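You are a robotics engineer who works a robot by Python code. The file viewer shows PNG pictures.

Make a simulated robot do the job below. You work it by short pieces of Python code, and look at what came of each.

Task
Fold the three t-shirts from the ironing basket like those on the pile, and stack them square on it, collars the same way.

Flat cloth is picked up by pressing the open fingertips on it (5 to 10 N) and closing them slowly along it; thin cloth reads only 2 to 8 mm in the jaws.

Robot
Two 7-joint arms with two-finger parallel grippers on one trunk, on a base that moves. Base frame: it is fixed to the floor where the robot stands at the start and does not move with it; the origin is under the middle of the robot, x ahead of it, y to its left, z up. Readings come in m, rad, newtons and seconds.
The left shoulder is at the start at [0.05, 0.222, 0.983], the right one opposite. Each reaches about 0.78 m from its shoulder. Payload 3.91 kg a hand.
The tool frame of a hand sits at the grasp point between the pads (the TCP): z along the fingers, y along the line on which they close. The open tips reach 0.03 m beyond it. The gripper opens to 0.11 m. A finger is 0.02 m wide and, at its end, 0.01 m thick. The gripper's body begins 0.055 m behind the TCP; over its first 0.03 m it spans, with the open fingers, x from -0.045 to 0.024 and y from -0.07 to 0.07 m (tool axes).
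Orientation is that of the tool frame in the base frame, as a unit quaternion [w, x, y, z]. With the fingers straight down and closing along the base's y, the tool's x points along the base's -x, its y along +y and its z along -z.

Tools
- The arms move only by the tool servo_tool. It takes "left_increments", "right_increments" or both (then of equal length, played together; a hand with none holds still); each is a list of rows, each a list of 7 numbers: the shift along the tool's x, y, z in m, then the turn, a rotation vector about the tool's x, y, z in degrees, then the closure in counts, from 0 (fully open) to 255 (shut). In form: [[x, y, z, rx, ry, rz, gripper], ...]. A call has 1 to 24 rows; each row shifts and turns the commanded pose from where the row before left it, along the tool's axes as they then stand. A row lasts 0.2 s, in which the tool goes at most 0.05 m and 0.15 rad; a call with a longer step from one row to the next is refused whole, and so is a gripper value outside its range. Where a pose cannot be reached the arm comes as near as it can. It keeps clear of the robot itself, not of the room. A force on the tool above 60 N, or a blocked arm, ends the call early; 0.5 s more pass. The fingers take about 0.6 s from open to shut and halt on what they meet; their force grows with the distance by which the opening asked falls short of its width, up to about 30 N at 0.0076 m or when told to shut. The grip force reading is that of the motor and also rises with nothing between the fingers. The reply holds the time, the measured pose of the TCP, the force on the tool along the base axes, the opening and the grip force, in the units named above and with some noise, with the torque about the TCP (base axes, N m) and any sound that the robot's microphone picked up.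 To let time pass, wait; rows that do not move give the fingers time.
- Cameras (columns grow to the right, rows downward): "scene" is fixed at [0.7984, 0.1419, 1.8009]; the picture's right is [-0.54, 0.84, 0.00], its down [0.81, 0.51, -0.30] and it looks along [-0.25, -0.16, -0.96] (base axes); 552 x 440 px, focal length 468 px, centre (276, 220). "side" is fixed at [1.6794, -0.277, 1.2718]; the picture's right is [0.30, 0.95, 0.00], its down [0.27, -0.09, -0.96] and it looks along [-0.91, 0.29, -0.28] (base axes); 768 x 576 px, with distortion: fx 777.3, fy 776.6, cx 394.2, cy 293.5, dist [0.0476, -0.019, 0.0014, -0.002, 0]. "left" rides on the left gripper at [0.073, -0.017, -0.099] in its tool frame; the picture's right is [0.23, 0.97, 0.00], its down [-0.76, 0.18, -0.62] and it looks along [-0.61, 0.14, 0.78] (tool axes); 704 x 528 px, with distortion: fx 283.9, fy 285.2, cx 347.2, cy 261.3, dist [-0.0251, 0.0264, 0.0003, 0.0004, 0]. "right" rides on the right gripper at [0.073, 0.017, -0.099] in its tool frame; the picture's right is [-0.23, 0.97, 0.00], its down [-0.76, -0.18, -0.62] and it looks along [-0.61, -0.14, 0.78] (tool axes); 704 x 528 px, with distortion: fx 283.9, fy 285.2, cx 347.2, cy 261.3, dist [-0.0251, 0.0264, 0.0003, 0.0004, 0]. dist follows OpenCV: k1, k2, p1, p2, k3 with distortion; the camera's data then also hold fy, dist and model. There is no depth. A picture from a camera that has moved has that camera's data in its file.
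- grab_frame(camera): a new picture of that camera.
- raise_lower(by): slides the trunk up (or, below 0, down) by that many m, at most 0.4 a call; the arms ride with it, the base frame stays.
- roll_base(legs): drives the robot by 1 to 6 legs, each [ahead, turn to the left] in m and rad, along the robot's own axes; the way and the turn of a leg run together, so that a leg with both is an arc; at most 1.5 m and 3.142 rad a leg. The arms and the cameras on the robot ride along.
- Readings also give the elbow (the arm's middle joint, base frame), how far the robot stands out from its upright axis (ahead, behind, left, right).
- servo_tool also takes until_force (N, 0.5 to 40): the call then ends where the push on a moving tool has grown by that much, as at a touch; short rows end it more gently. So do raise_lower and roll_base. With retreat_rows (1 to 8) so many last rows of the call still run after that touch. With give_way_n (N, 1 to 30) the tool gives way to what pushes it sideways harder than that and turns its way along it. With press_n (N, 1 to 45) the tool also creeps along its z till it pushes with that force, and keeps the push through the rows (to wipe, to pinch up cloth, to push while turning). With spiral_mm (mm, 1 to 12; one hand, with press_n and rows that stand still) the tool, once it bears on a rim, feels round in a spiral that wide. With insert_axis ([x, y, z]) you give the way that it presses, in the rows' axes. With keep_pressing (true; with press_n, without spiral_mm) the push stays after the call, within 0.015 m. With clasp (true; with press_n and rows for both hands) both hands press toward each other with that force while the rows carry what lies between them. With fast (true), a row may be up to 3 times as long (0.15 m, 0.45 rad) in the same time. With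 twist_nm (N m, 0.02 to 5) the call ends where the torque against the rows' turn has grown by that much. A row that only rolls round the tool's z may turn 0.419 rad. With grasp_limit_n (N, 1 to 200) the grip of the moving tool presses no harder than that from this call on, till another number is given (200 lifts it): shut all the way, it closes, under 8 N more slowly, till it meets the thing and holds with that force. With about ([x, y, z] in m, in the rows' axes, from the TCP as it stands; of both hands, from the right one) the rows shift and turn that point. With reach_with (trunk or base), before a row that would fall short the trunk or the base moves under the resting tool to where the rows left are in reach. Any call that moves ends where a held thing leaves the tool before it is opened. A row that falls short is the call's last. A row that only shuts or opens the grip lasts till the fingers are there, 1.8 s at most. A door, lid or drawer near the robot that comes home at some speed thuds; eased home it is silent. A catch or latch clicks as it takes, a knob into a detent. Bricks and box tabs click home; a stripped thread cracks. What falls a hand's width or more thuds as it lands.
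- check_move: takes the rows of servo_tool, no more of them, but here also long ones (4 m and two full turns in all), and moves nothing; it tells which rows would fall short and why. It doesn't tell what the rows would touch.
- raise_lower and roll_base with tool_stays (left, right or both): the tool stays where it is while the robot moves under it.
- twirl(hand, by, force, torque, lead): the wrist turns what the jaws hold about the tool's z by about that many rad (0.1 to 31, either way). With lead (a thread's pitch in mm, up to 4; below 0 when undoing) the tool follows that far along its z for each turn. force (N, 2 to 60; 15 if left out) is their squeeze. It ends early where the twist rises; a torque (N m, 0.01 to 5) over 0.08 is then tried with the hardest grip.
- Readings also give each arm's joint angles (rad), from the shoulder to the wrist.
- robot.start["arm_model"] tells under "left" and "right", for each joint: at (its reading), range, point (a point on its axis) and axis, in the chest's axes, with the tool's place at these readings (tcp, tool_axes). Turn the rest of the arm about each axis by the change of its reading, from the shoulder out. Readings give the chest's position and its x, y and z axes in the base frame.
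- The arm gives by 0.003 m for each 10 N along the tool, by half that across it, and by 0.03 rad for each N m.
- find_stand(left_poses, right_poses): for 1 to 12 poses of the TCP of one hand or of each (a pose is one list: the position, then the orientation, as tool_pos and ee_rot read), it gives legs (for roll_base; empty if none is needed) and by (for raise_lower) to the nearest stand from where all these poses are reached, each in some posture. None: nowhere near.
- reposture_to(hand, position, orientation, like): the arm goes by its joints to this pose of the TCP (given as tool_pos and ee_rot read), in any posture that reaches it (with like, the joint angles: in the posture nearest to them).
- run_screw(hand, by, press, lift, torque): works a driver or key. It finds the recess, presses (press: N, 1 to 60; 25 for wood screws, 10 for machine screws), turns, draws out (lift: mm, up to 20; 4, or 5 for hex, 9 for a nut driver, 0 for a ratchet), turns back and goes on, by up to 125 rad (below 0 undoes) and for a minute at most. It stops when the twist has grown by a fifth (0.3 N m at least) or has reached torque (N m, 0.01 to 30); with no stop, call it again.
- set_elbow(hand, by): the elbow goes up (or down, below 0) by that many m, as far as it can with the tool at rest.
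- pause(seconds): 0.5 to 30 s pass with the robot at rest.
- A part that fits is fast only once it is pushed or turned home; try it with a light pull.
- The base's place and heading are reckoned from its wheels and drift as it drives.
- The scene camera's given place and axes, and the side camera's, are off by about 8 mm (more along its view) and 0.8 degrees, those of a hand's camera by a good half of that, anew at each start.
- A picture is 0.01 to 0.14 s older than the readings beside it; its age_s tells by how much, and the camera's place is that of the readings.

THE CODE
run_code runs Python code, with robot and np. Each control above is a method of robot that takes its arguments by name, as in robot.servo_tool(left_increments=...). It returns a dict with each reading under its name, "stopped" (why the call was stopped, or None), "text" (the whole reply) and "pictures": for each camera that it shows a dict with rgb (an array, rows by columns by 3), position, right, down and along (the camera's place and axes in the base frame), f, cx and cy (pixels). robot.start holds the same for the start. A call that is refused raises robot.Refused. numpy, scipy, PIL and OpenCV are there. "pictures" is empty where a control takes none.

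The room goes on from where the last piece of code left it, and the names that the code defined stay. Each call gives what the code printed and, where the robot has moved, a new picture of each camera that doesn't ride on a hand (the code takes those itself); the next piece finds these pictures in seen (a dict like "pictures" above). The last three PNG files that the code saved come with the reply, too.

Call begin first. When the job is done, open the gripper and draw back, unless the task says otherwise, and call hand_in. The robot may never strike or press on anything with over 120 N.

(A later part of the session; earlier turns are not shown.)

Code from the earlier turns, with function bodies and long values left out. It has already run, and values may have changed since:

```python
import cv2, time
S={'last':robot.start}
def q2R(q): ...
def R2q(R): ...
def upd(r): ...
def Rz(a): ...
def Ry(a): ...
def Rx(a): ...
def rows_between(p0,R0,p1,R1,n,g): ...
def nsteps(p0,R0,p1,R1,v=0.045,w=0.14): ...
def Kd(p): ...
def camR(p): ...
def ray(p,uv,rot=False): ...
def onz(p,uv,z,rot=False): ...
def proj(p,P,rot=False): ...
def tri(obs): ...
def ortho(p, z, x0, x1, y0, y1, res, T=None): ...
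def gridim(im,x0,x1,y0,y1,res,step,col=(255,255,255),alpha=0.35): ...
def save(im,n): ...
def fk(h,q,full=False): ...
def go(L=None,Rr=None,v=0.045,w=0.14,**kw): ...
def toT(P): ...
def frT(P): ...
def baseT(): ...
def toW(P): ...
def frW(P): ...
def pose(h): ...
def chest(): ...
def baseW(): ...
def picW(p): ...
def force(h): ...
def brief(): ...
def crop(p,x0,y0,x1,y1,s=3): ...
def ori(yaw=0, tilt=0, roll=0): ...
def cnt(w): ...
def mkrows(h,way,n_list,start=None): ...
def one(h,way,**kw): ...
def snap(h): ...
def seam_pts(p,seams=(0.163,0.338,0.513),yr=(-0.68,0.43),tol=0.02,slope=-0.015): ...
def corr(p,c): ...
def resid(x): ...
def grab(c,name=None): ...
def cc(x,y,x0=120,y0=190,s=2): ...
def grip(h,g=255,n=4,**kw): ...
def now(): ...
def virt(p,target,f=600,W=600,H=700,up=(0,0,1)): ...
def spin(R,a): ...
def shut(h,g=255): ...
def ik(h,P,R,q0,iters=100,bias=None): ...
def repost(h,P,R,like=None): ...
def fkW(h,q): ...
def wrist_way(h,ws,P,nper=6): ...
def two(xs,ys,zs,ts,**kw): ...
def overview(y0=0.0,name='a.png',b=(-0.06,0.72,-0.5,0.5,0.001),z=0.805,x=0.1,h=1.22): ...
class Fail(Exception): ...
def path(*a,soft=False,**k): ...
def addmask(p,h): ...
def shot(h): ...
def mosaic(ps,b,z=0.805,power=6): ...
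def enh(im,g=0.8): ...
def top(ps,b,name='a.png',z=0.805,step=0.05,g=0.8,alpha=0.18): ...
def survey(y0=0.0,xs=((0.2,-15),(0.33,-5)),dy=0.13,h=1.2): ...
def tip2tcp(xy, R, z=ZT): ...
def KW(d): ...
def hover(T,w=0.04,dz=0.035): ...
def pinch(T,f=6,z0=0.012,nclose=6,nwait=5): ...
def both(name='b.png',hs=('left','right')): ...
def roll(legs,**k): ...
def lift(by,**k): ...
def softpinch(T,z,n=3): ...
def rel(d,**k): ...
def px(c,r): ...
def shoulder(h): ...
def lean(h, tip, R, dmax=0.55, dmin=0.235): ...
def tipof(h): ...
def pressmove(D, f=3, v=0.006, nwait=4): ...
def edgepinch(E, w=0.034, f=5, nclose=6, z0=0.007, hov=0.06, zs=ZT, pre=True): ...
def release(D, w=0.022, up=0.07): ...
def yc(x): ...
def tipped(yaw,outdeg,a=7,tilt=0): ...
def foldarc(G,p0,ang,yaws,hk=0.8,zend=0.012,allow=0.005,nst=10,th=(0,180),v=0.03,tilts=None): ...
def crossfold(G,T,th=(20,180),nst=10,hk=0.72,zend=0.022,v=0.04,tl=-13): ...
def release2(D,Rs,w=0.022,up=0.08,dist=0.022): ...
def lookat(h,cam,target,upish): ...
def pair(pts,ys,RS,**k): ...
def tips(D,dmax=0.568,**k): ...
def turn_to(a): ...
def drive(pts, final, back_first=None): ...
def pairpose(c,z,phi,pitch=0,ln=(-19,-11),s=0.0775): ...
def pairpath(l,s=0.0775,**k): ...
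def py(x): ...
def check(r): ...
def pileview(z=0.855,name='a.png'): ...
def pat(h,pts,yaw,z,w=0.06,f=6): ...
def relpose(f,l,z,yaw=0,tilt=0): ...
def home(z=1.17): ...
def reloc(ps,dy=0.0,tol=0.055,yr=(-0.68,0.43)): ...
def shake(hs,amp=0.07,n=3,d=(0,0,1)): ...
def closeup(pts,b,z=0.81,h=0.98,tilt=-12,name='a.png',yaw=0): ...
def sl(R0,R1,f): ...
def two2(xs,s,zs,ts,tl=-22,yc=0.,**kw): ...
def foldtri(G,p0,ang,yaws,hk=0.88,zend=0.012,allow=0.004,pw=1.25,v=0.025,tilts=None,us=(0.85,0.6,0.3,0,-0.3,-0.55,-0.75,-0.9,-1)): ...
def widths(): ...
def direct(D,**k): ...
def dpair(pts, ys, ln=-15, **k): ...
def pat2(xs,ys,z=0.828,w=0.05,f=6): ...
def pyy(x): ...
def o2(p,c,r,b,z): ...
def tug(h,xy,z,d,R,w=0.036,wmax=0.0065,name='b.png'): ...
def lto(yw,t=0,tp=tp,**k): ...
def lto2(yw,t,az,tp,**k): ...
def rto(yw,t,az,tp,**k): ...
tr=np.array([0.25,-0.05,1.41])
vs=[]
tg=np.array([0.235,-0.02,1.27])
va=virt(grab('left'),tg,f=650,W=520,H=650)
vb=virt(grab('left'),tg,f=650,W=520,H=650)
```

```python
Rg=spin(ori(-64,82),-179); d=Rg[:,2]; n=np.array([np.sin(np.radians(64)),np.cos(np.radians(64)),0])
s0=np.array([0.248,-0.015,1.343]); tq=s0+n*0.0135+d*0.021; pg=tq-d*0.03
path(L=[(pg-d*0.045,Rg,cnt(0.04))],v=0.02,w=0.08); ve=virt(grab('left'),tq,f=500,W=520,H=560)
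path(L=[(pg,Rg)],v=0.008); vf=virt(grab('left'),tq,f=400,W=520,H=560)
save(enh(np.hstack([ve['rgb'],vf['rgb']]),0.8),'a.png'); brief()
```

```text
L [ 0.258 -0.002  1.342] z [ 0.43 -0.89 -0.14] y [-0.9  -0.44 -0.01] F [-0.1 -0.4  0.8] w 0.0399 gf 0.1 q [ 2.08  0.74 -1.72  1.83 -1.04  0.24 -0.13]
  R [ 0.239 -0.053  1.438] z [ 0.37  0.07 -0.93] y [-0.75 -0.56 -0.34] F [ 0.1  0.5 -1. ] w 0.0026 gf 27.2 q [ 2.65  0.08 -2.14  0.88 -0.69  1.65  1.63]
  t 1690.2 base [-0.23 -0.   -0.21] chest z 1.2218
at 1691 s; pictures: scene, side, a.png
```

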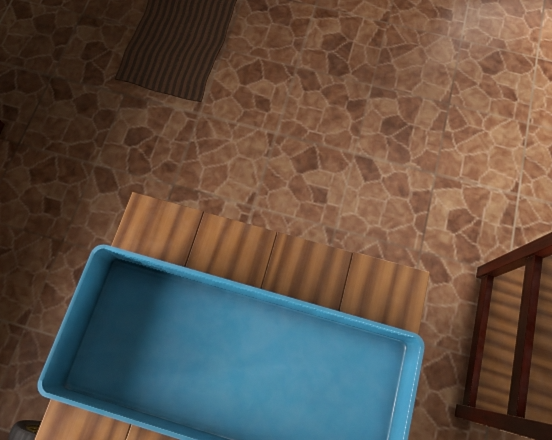

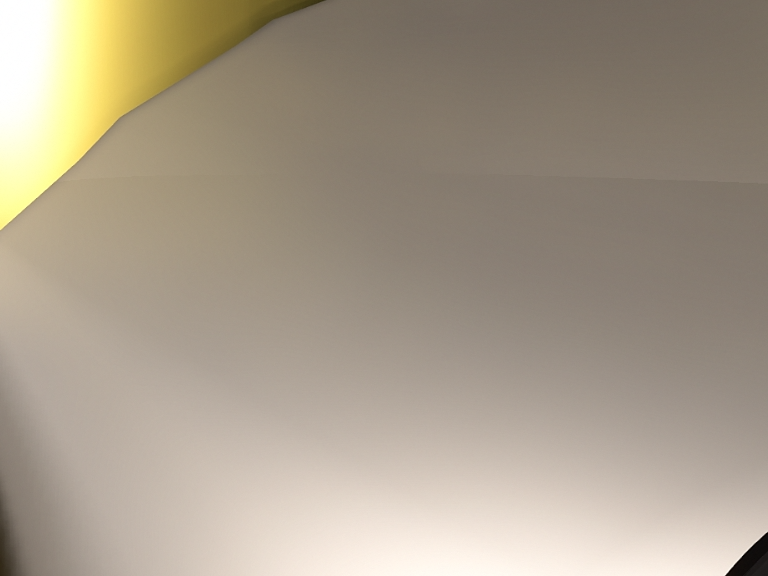

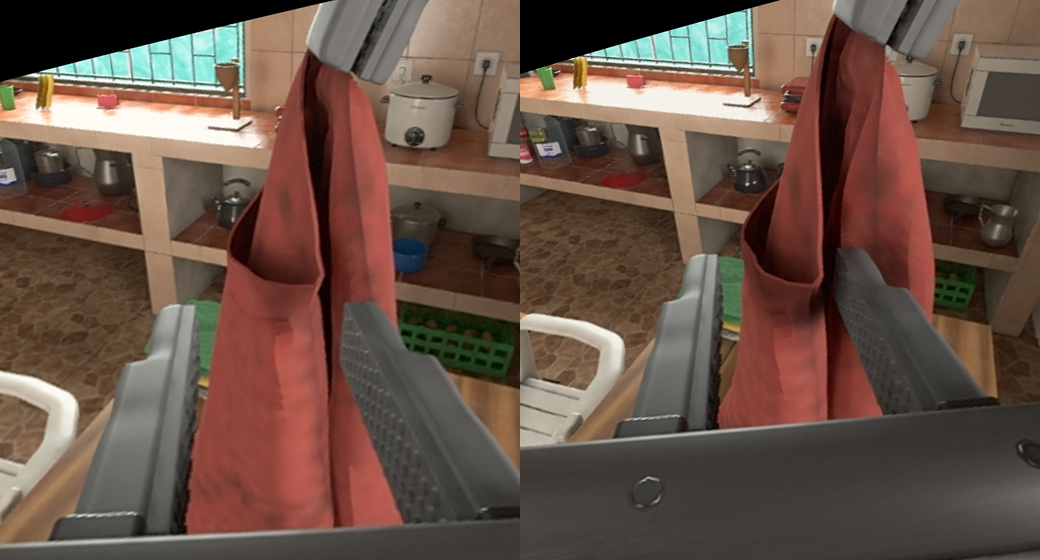

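```python
path(L=[(pg+d*0.006+n*0.002,Rg)],v=0.006); shut('left'); print(widths(),S['last']['left_grip_force'])
path(L=[(pg-d*0.025+[0,0,0.012],Rg)],v=0.01); vf=virt(grab('left'),tipof('left'),f=400,W=520,H=560)
save(enh(vf['rgb'],0.8),'a.png'); brief()
```

```text
(0.0028, 0.0026) 31.0
  L [0.246 0.022 1.36 ] z [ 0.43 -0.89 -0.13] y [-0.9  -0.43 -0.02] F [ 1.1 -0.4  0.8] w 0.0028 gf 30.4 q [ 2.06  0.82 -1.64  1.86 -0.99  0.33 -0.18]
  R [ 0.239 -0.052  1.438] z [ 0.37  0.07 -0.93] y [-0.75 -0.56 -0.34] F [-0.4  0.5 -0.9] w 0.0026 gf 27.3 q [ 2.65  0.08 -2.14  0.88 -0.69  1.65  1.63]
  t 1696.3 base [-0.23 -0.   -0.21] chest z 1.2218
at 1697 s; pictures: scene, side, a.png
```

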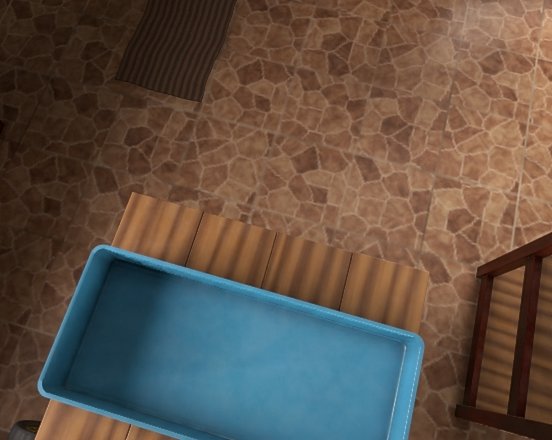

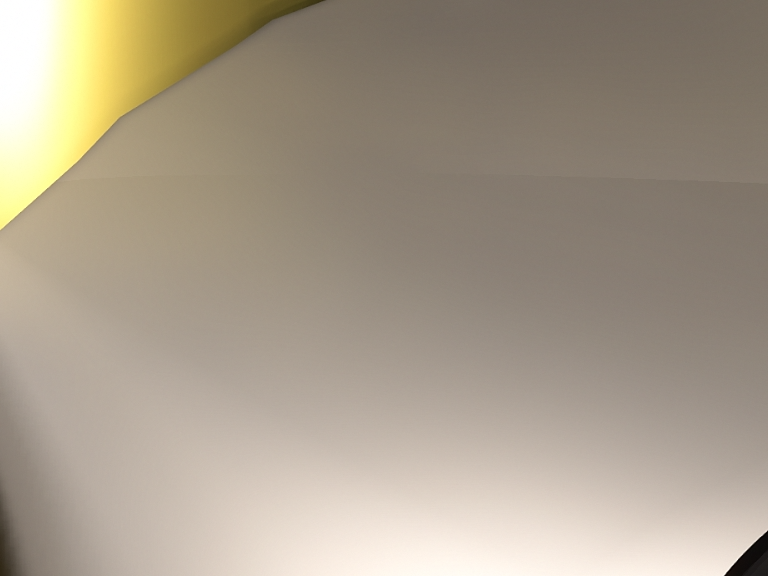

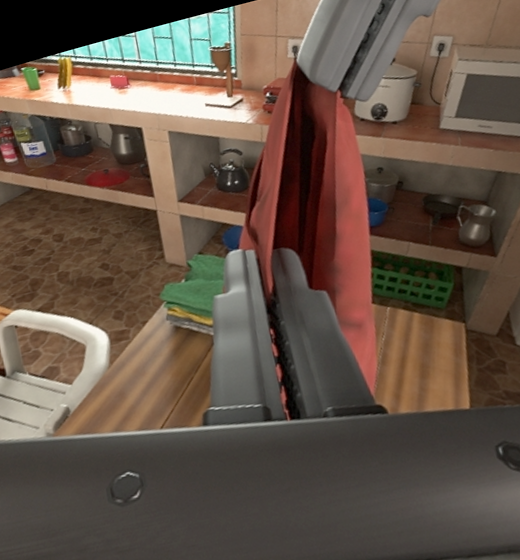

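```python
rto(-200,22,10,tr,w=0.08); rto(-160,25,30,tr,w=0.08); print(force('left'),force('right'))
RL=ori(90,-36,-35); RR=ori(-90,-36,35)
R0L=pose('left')[1];R0R=pose('right')[1]; a=tipof('left'); b=tipof('right')
c0=(a+b)/2; d0=np.linalg.norm(a-b); print(d0)
Ls=[];Rs=[]; u0=(a-b)/d0; u1=np.array([0,1.,0]); c1=np.array([0.30,0,1.39])
def camp(tip,R,h): return tip+R@np.array([0.073,-0.017 if h=='left' else 0.017,-0.129])
for f in (0.25,0.5,0.75,1):
    u=(1-f)*u0+f*u1; u/=np.linalg.norm(u); c=(1-f)*c0+f*c1; dd=d0+(0.092-d0)*f
    Ra=sl(R0L,RL,f);Rb=sl(R0R,RR,f)
    Ls.append((c+u*dd/2-Ra[:,2]*0.03,Ra));Rs.append((c-u*dd/2-Rb[:,2]*0.03,Rb))
    print(np.linalg.norm(camp(c+u*dd/2,Ra,'left')-camp(c-u*dd/2,Rb,'right')))
path(L=Ls,Rr=Rs,dry=True)
```

```text
[-0.182 -0.466  0.   ] [ 0.295  0.207 -0.5  ]
0.07088823462217692
0.16501847192447236
0.145195212258138
0.12625845273474087
0.10956952769586617
every row is in reach
at 1705 s; pictures: scene, side
```

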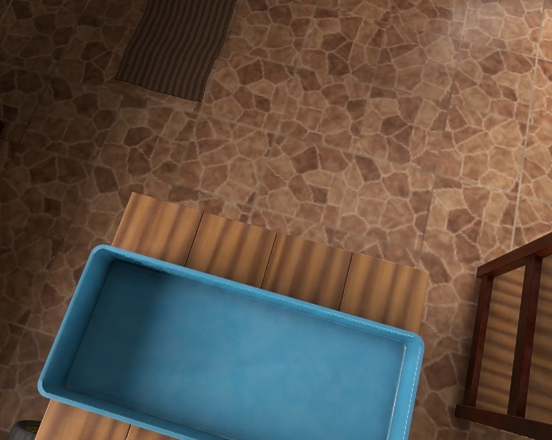

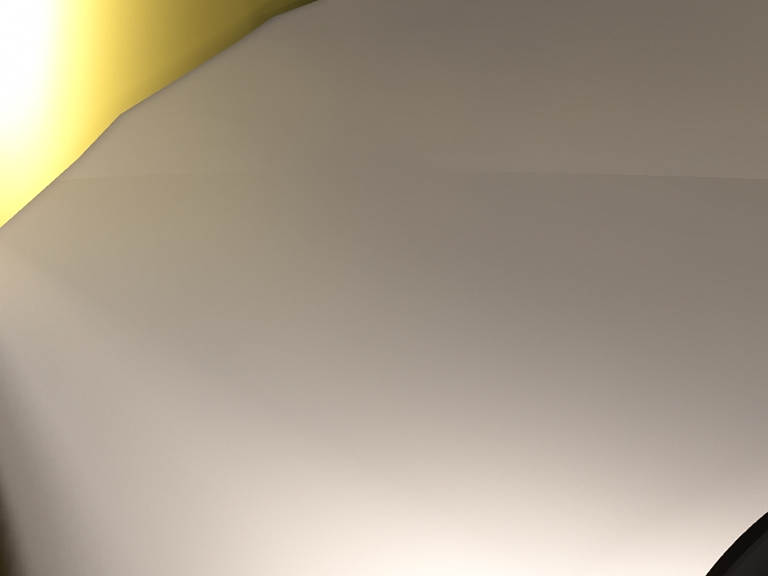

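```python
path(L=Ls,Rr=Rs,v=0.025,w=0.09); brief()
ps=[grab(h) for h in ('left','right')]; save(np.hstack([enh(p['rgb'][::-1,::-1]) for p in ps]),'a.png')
roll([[0.075,0]]); print(baseW())
two2([0.50],0.047,[1.37],[50],tl=-36,v=0.035)
two2([0.50,0.27,0.15],0.047,[1.22,0.94,0.83],[48,28,8],tl=-34,dry=True); brief()
```

```text
L [0.284 0.061 1.41 ] z [ 0.57 -0.48 -0.67] y [-0.82 -0.34 -0.46] F [-0.5  0.1 -0.4] w 0.0029 gf 30.0 q [ 2.4   0.51 -1.74  1.36 -1.09  1.13 -0.43]
  R [ 0.284 -0.061  1.413] z [ 0.57  0.49 -0.66] y [ 0.82 -0.34  0.46] F [ 0.2 -0.1 -0.1] w 0.0026 gf 27.4 q [ 2.4   0.52 -1.74  1.36 -1.08  1.12 -0.45]
  t 1708.2 base [-0.23 -0.   -0.21] chest z 1.2227
[-0.154  0.002  0.077]
every row is in reach
  L [0.477 0.059 1.385] z [ 0.77 -0.37 -0.52] y [-0.64 -0.45 -0.62] F [-0.3 -0.6 -0.1] w 0.0029 gf 30.2 q [ 2.25  0.35 -1.83  1.12 -1.34  0.87 -0.42]
  R [ 0.477 -0.058  1.384] z [ 0.76  0.38 -0.52] y [ 0.65 -0.45  0.62] F [-0.1 -0.6  0. ] w 0.0026 gf 27.8 q [ 2.25  0.35 -1.83  1.12 -1.32  0.86 -0.44]
  t 1713.3 base [-0.154  0.002  0.077] chest z 1.2206
at 1714 s; pictures: scene, side, a.png
```

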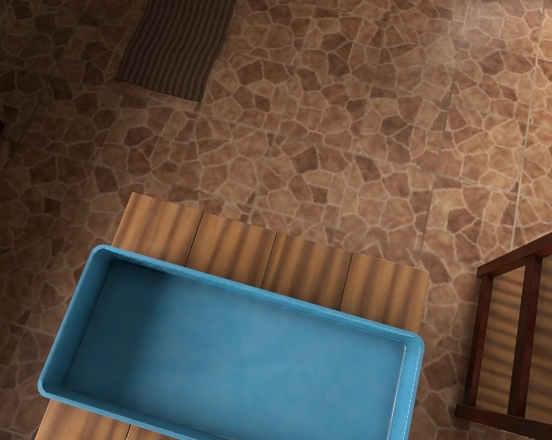

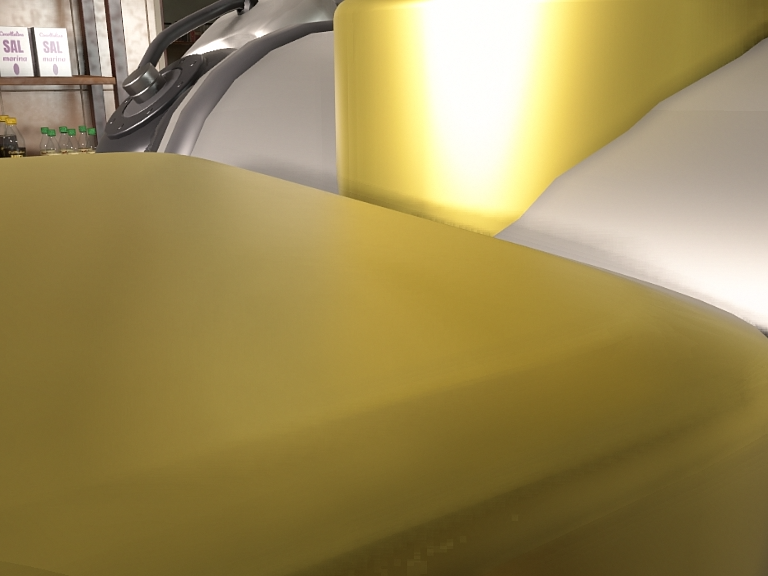

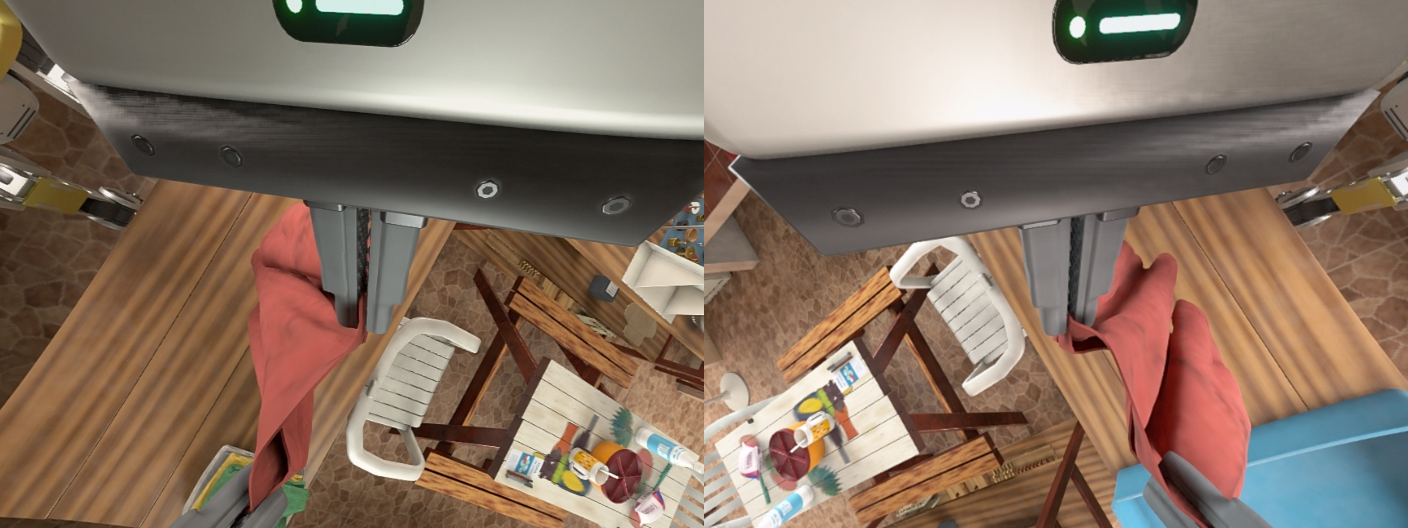

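```python
two2([0.50,0.27,0.15],0.047,[1.22,0.94,0.83],[48,28,8],tl=-34,v=0.035); brief()
shut(['left','right'],cnt(0.03)); rel({'left':[-0.005,0.04,0.09],'right':[-0.005,-0.04,0.09]})
path(L=[([0.2,0.16,1.1],ori(45,-10),0)],Rr=[([0.2,-0.16,1.1],ori(-45,-10),0)])
ps=survey(0.0,xs=((0.38,-5),(0.2,-17)))
top(ps,(0.0,0.70,-0.40,0.40,0.001));
```

```text
L [0.147 0.063 0.857] z [ 0.13 -0.56 -0.82] y [-0.99 -0.07 -0.11] F [ 0.9 -0.5  0.7] w 0.0029 gf 30.1 q [ 1.27  0.79 -2.09  2.15 -2.46  0.53  0.22]
  R [ 0.147 -0.06   0.857] z [ 0.14  0.56 -0.82] y [ 0.99 -0.08  0.11] F [ 0.3 -0.6 -0.7] w 0.0026 gf 27.6 q [ 1.27  0.79 -2.08  2.15 -2.46  0.54  0.22]
  t 1722.3 base [-0.154  0.002  0.077] chest z 1.2209
at 1733 s; pictures: scene, side, a.png
```

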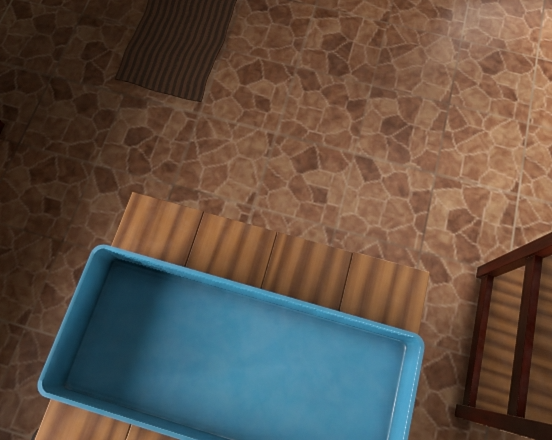

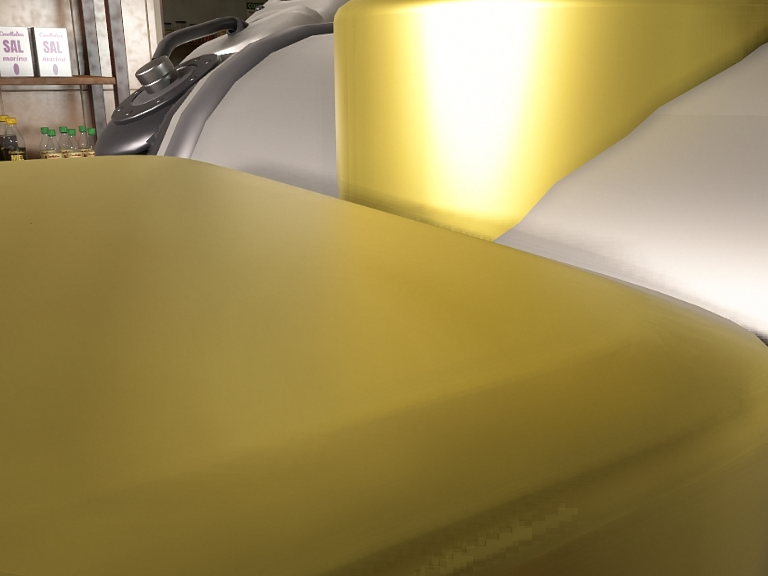

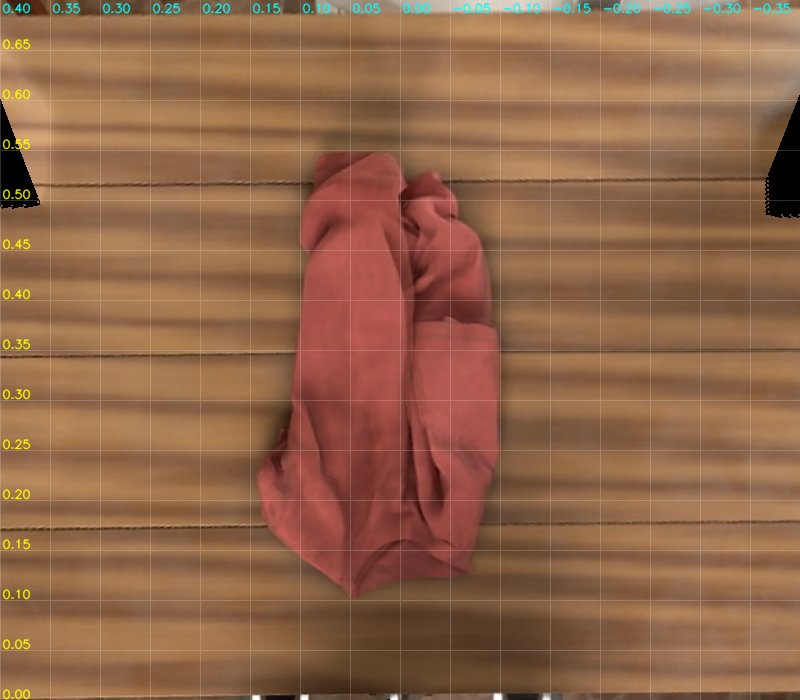

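```python
reloc(ps)
ps2=closeup([(0.20,0.11),(0.20,-0.09)],None,h=0.98,tilt=-18)
b=(0.07,0.33,-0.14,0.18,0.00045)
save(np.hstack([gridim(enh(ortho(x,0.812,*b),0.75),*b,0.02,alpha=.15) for x in ps2]),'a.png')
```

```text
reloc n 389 461 slope -0.0101 off at base 0.0037
base [-0.158  0.004 -0.501]
at 1735 s; pictures: scene, side, a.png
```

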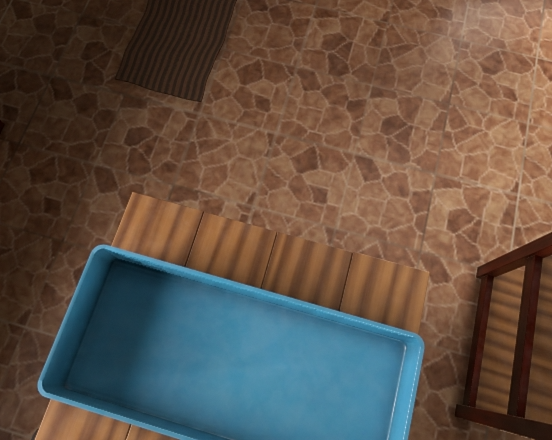

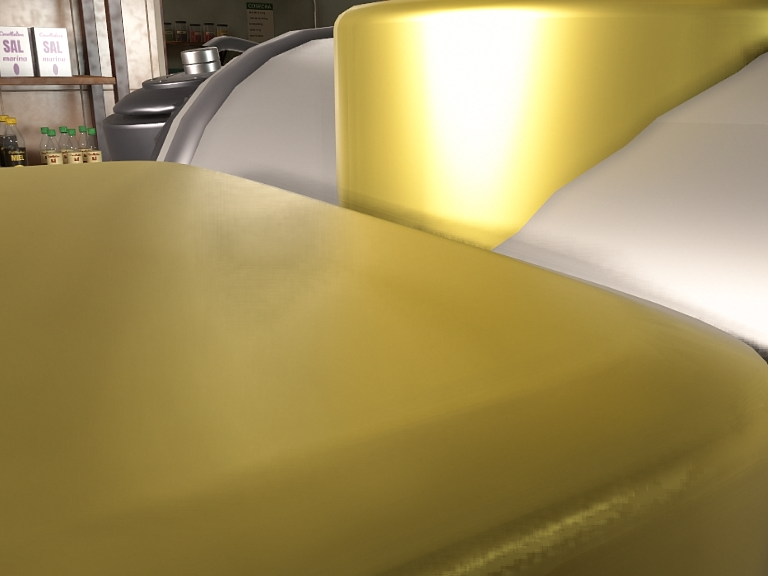

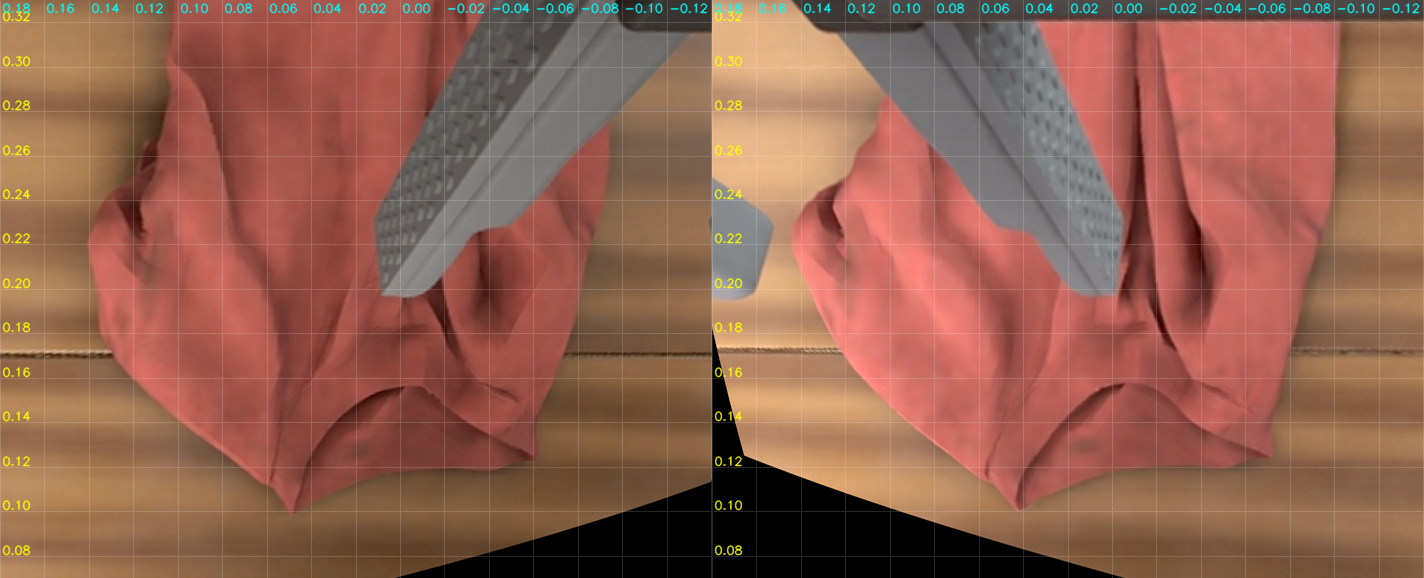

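```python
tips({'left':[([0.17,0.14,0.90],ori(40,0),cnt(0.044))],'right':[([0.21,-0.12,0.90],ori(-15,0),cnt(0.044))]},w=0.145)
edgepinch({'left':((0.178,0.103),139,tipped(49,139,6)),'right':((0.217,-0.068),-105,tipped(-15,-105,6))},w=0.044,f=6,z0=0.012,nclose=8,hov=0.05)
rel({'left':[0,0.003,0.04],'right':[-0.005,-0.015,0.04]},v=0.02); brief(); both('a.png');
```

```text
left tip [0.175 0.104 0.802] w 0.0023 gf 29.7 F [-1.2  0.7  5.5]
right tip [ 0.217 -0.07   0.802] w 0.0049 gf 3.5 F [-0.3 -1.   5.7]
  L [0.174 0.109 0.87 ] z [ 0.08 -0.07 -0.99] y [-0.75  0.66 -0.1 ] F [-0.4 -0.6  0.1] w 0.0022 gf 30.7 q [ 1.53  0.58 -2.16  2.08 -2.03  1.   -0.62]
  R [ 0.21  -0.086  0.869] z [ 0.03  0.1  -0.99] y [0.26 0.96 0.11] F [ 0.9 -0.5 -0.2] w 0.0017 gf 30.3 q [ 1.56  0.49 -2.14  1.89 -1.8   0.92 -1.41]
  t 1742.3 base [-0.158  0.004 -0.501] chest z 1.2259
at 1742 s; pictures: scene, side, a.png
```

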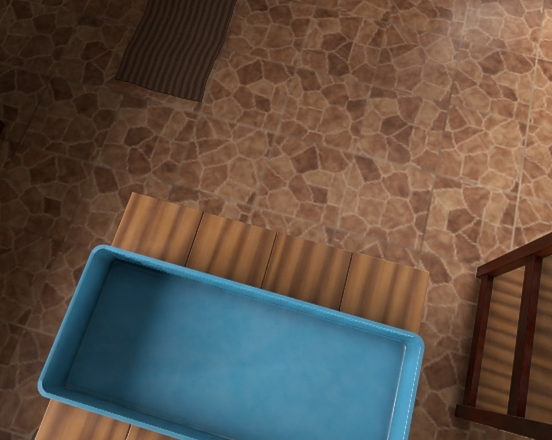

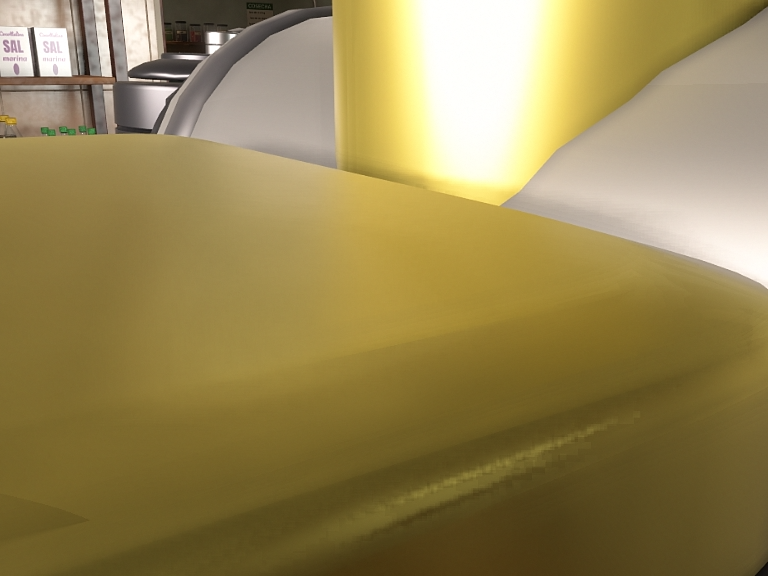

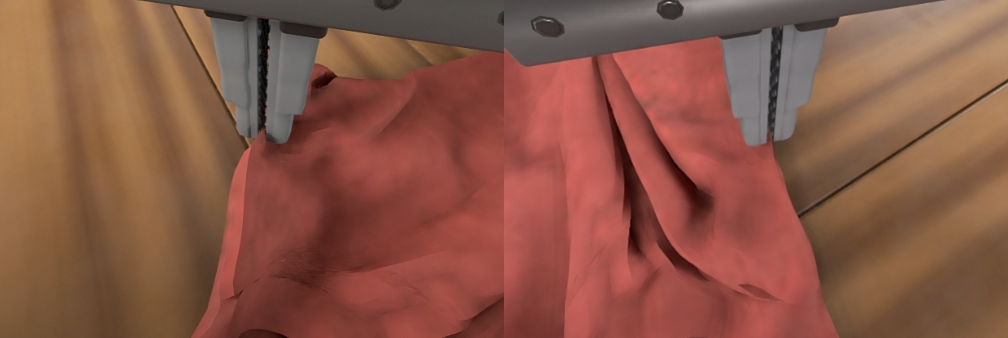

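```python
path(L=[([0.19,0.12,0.95],ori(68,0,-5))],Rr=[([0.19,-0.12,0.95],ori(-60,0,5))],v=0.025,w=0.1); print(widths())
two([0.25,0.28],(0.126,-0.126),[1.15,1.38],[15,25],v=0.04); upd(robot.pause(seconds=0.8)); print(force('left'),force('right'),widths())
two([0.28],(0.133,-0.133),[1.38],[25],v=0.01); upd(robot.pause(seconds=0.8)); print(force('left'),force('right')); brief()
ps=[grab(h) for h in ('left','right')]; save(np.hstack([enh(p['rgb'][::-1,::-1]) for p in ps]),'a.png')
```

```text
(0.0022, 0.0016)
[-0.316  0.019 -0.3  ] [-0.483 -0.129  0.3  ] (0.0022, 0.0016)
[-0.168 -0.687 -0.2  ] [ 0.224  0.557 -0.9  ]
  L [0.28  0.132 1.38 ] z [ 0.42  0.   -0.91] y [-0.91  0.   -0.42] F [-0.2 -0.7 -0.2] w 0.0022 gf 29.6 q [ 2.39  0.54 -1.57  1.49 -1.26  1.79 -0.57]
  R [ 0.279 -0.134  1.379] z [ 0.42  0.01 -0.91] y [0.91 0.   0.42] F [ 0.2  0.6 -0.9] w 0.0016 gf 30.2 q [ 2.4   0.53 -1.61  1.49 -1.24  1.75 -0.6 ]
  t 1751.5 base [-0.158  0.004 -0.501] chest z 1.2252
at 1753 s; pictures: scene, side, a.png
```

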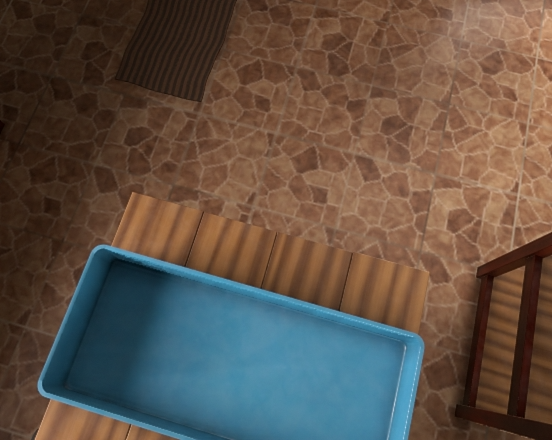

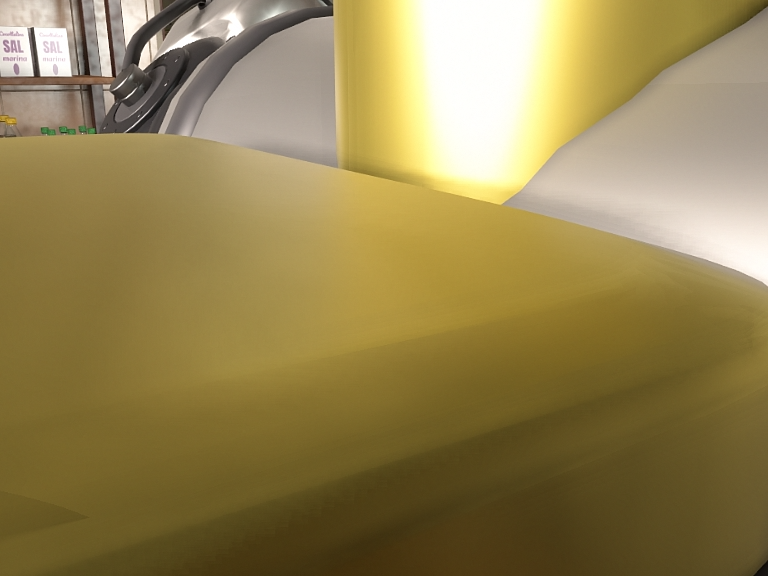

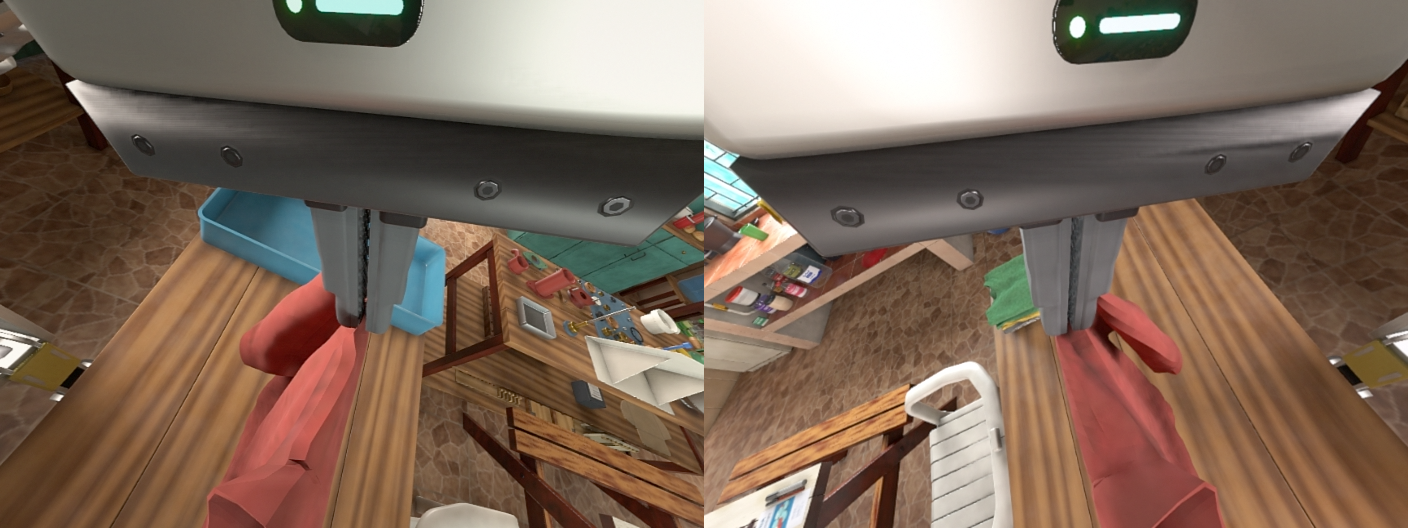

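```python
roll([[-0.175,0]]); print(baseW())
two([-0.04,-0.04,0.10,0.22],(0.134,-0.134),[1.33,1.10,0.95,0.90],[0,-10,-10,-5],v=0.035); print(widths())
roll([[0.18,0]]); print(baseW())
two([0.462],(0.133,-0.133),[0.837],[19],v=0.018); brief(); both('b.png')
release({'left':(1,0),'right':(1,0)},w=0.025)
path(L=[([0.40,0.16,1.1],ori(45,0),0)],Rr=[([0.40,-0.16,1.1],ori(-45,0),0)])
ps=survey(0.0,xs=((0.38,-5),(0.2,-17)))
top(ps,(-0.04,0.66,-0.40,0.40,0.001));
```

```text
[-0.339  0.003 -0.616]
(0.0022, 0.0016)
[-0.156  0.001 -0.787]
  L [0.463 0.133 0.837] z [ 0.32 -0.   -0.95] y [-0.95  0.   -0.32] F [ 0.4 -0.1  0.2] w 0.002 gf 30.4 q [ 1.39  0.21 -2.09  0.86 -1.61  0.78 -0.76]
  R [ 0.461 -0.134  0.838] z [ 0.32  0.01 -0.95] y [ 0.95 -0.    0.32] F [-0.   1.5 -0.1] w 0.0016 gf 30.1 q [ 1.37  0.2  -2.06  0.83 -1.61  0.79 -0.8 ]
  t 1765.8 base [-0.155  0.001 -0.787] chest z 1.2255
at 1775 s; pictures: scene, side, b.png, a.png
```

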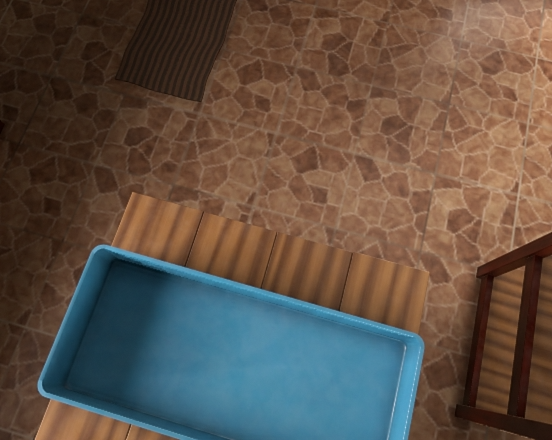

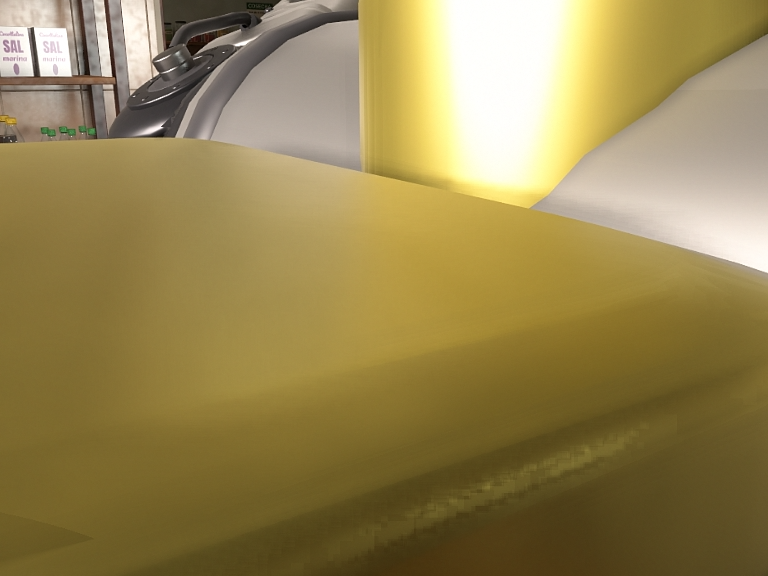

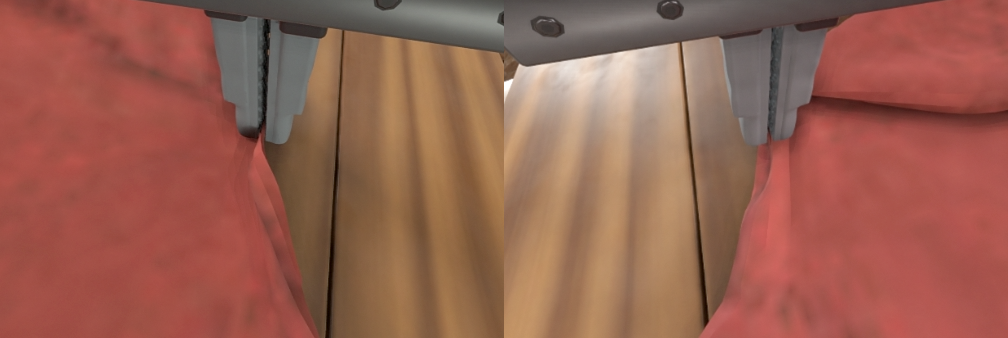

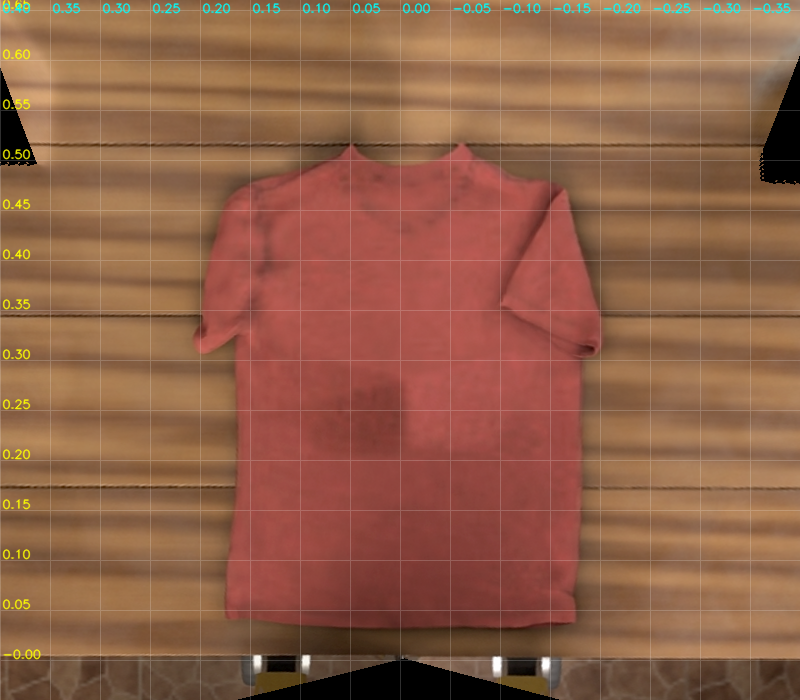

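```python
ps2=closeup([(0.39,0.17),(0.39,-0.15)],None,h=0.97,tilt=-8)
top(ps2,(0.27,0.53,-0.26,0.26,0.0005),z=0.808,step=0.02,g=0.8);
save(np.hstack([enh(p['rgb'][::-1,::-1][200:,150:600]) for p in ps2]),'b.png')
```

```text
at 1778 s; pictures: scene, side, a.png, b.png
```

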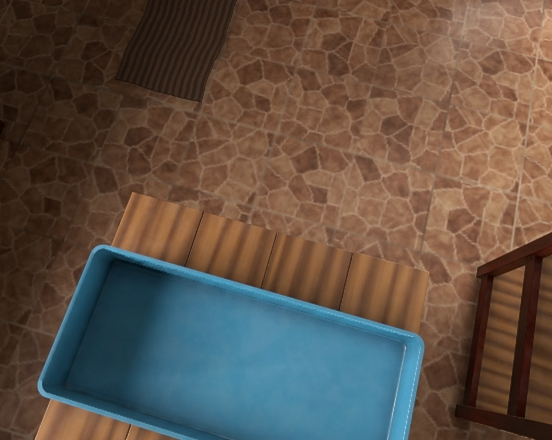

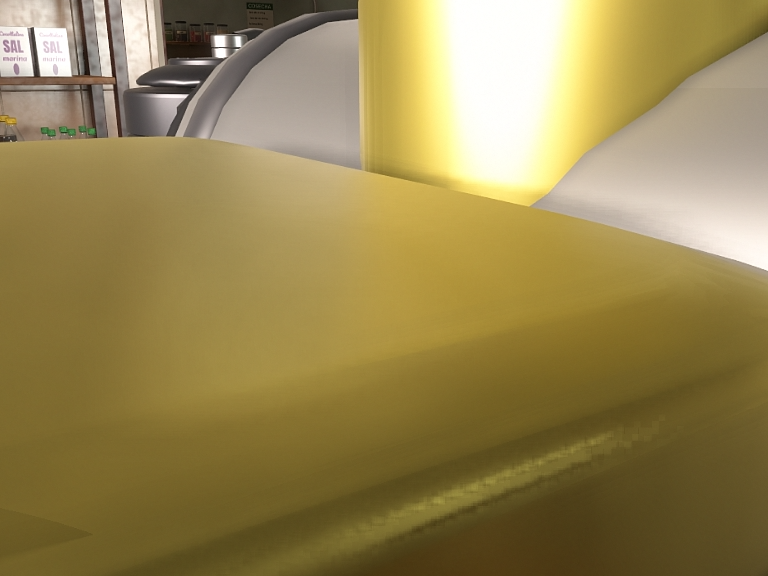

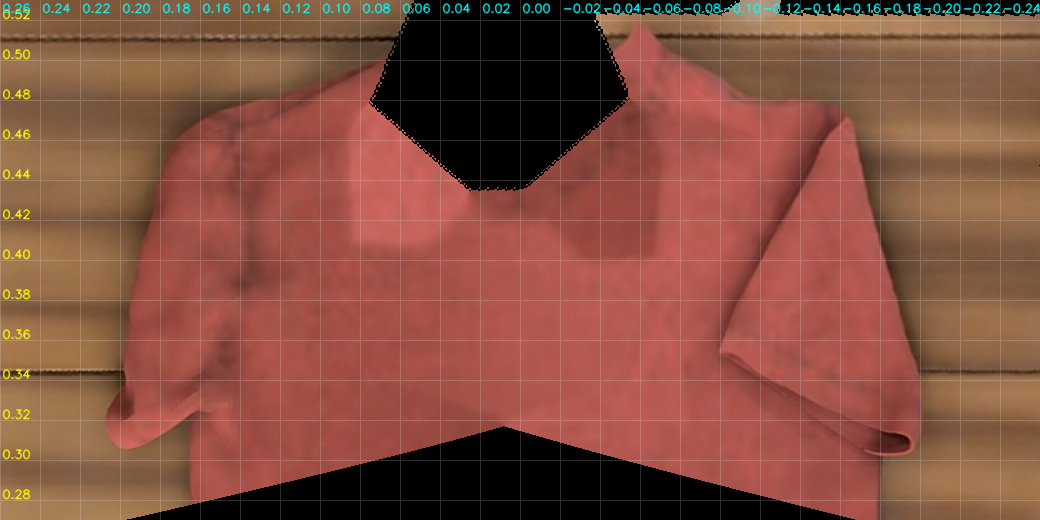

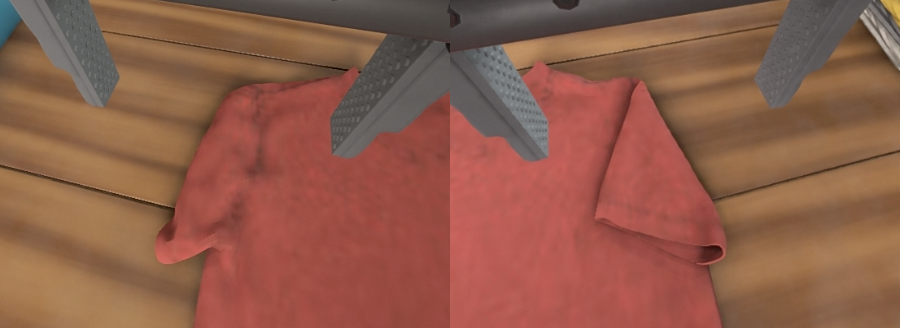

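```python
path(L=[([0.36,0.22,1.0],ori(0,0),0)])
T={'right':((0.363,-0.114),ori(-26,0))}
hover(T,w=0.036); softpinch(T,0.8092); print(widths(),tipof('right'))
rel({'right':[0.003,-0.012,0.022]},v=0.012); both('a.png',hs=('right',)); print(widths())
```

```text
(0.1098, 0.003) [ 0.365 -0.115  0.81 ]
(0.1098, 0.003)
at 1783 s; pictures: scene, side, a.png
```

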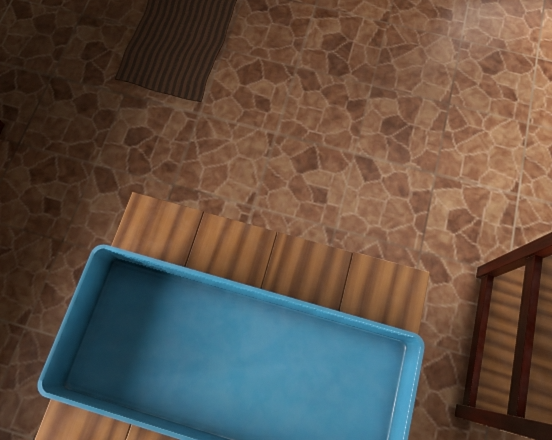

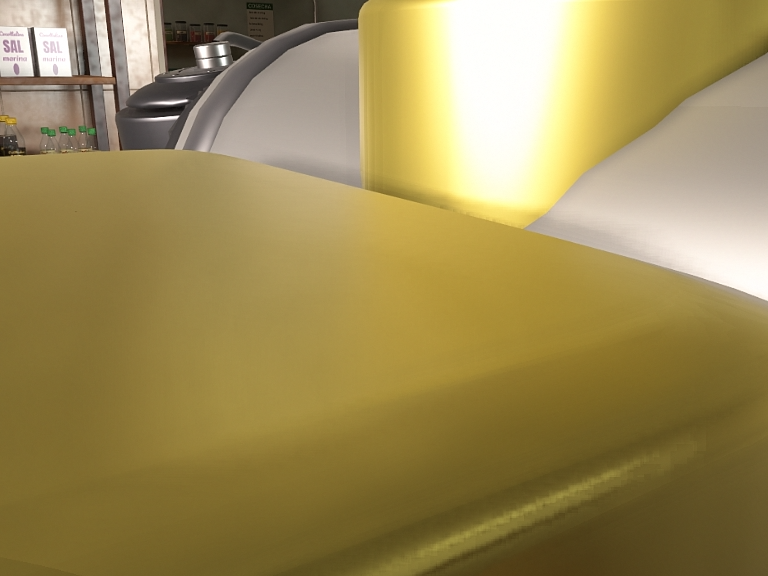

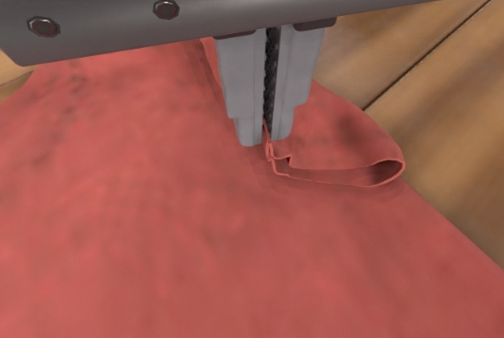

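```python
tips({'right':[([0.372,-0.16,0.855],ori(-5)),([0.38,-0.195,0.862],ori(12)),([0.39,-0.235,0.835],ori(30)),([0.397,-0.257,0.811],ori(42))]},v=0.015,w=0.12)
both('b.png',hs=('right',))
release({'right':(0.5,-0.86)},w=0.022)
path(Rr=[([0.38,-0.16,1.1],ori(10,-5),0)])
ps=survey(0.0,xs=((0.38,-5),(0.2,-17)))
top(ps,(0.0,0.56,-0.34,0.26,0.0008));
```

```text
!! right hand out of reach, approached as far as the arm can: row 10 (row 10: joint 7 at its end (1 is at the shoulder); short by 0.011 m and 0.07 rad)
  L [0.359 0.219 1.001] z [ 0. -0. -1.] y [ 0.  1. -0.] F [-0.6 -0.9  1.6] w 0.1098 gf 0.0 q [ 1.73  0.69 -1.92  1.48 -1.42  1.34 -2.39]
  R [ 0.39  -0.228  0.87 ] z [ 0.  0. -1.] y [-0.44  0.9  -0.  ] F [0.1 0.2 0.1] w 0.003 gf 30.0 q [ 1.42  0.52 -1.9   1.1  -1.51  1.15 -3.01]
  t 1785.6 base [-0.155  0.001 -0.787] chest z 1.2222
Traceback (most recent call last):
  File "code233", line 1, in <module>
    tips({'right':[([0.372,-0.16,0.855],ori(-5)),([0.38,-0.195,0.862],ori(12)),([0.39,-0.235,0.835],ori(30)),([0.397,-0.257,0.811],ori(42))]},v=0.015,w=0.12)
    ~~~~^^^^^^^^^^^^^^^^^^^^^^^^^^^^^^^^^^^^^^^^^^^^^^^^^^^^^^^^^^^^^^^^^^^^^^^^^^^^^^^^^^^^^^^^^^^^^^^^^^^^^^^^^^^^^^^^^^^^^^^^^^^^^^^^^^^^^^^^^^^^^^^^^^^^^
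  File "code88", line 12, in tips
    return path(**KW(W),**k)
  File "code41", line 6, in path
    if ok is False and not soft and 'until_force' not in k: brief(); raise Fail('move fell short')
                                                                     ^^^^^^^^^^^^^^^^^^^^^^^^^^^^^
Fail: move fell short
at 1786 s; pictures: scene, side
```

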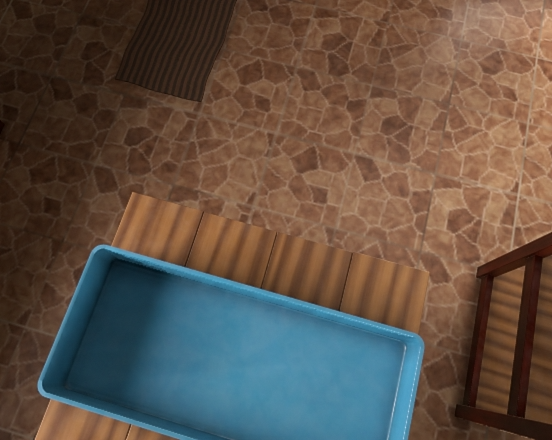

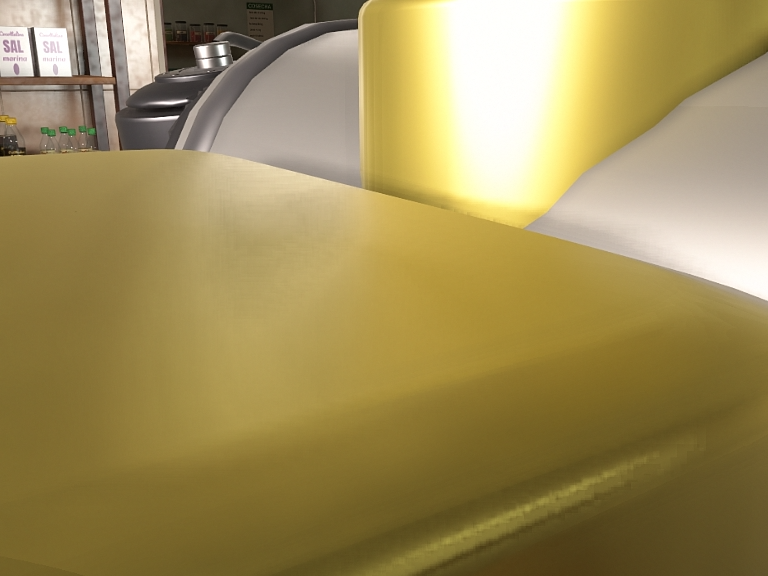

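```python
tips({'right':[([0.394,-0.245,0.826],ori(17)),([0.398,-0.258,0.811],ori(14))]},v=0.012,w=0.1)
both('b.png',hs=('right',))
release({'right':(0.3,-0.95)},w=0.022)
path(Rr=[([0.38,-0.16,1.1],ori(0,-5),0)])
ps=survey(0.0,xs=((0.38,-5),(0.2,-17)))
top(ps,(0.0,0.56,-0.34,0.26,0.0008));
```

```text
at 1796 s; pictures: scene, side, b.png, a.png
```

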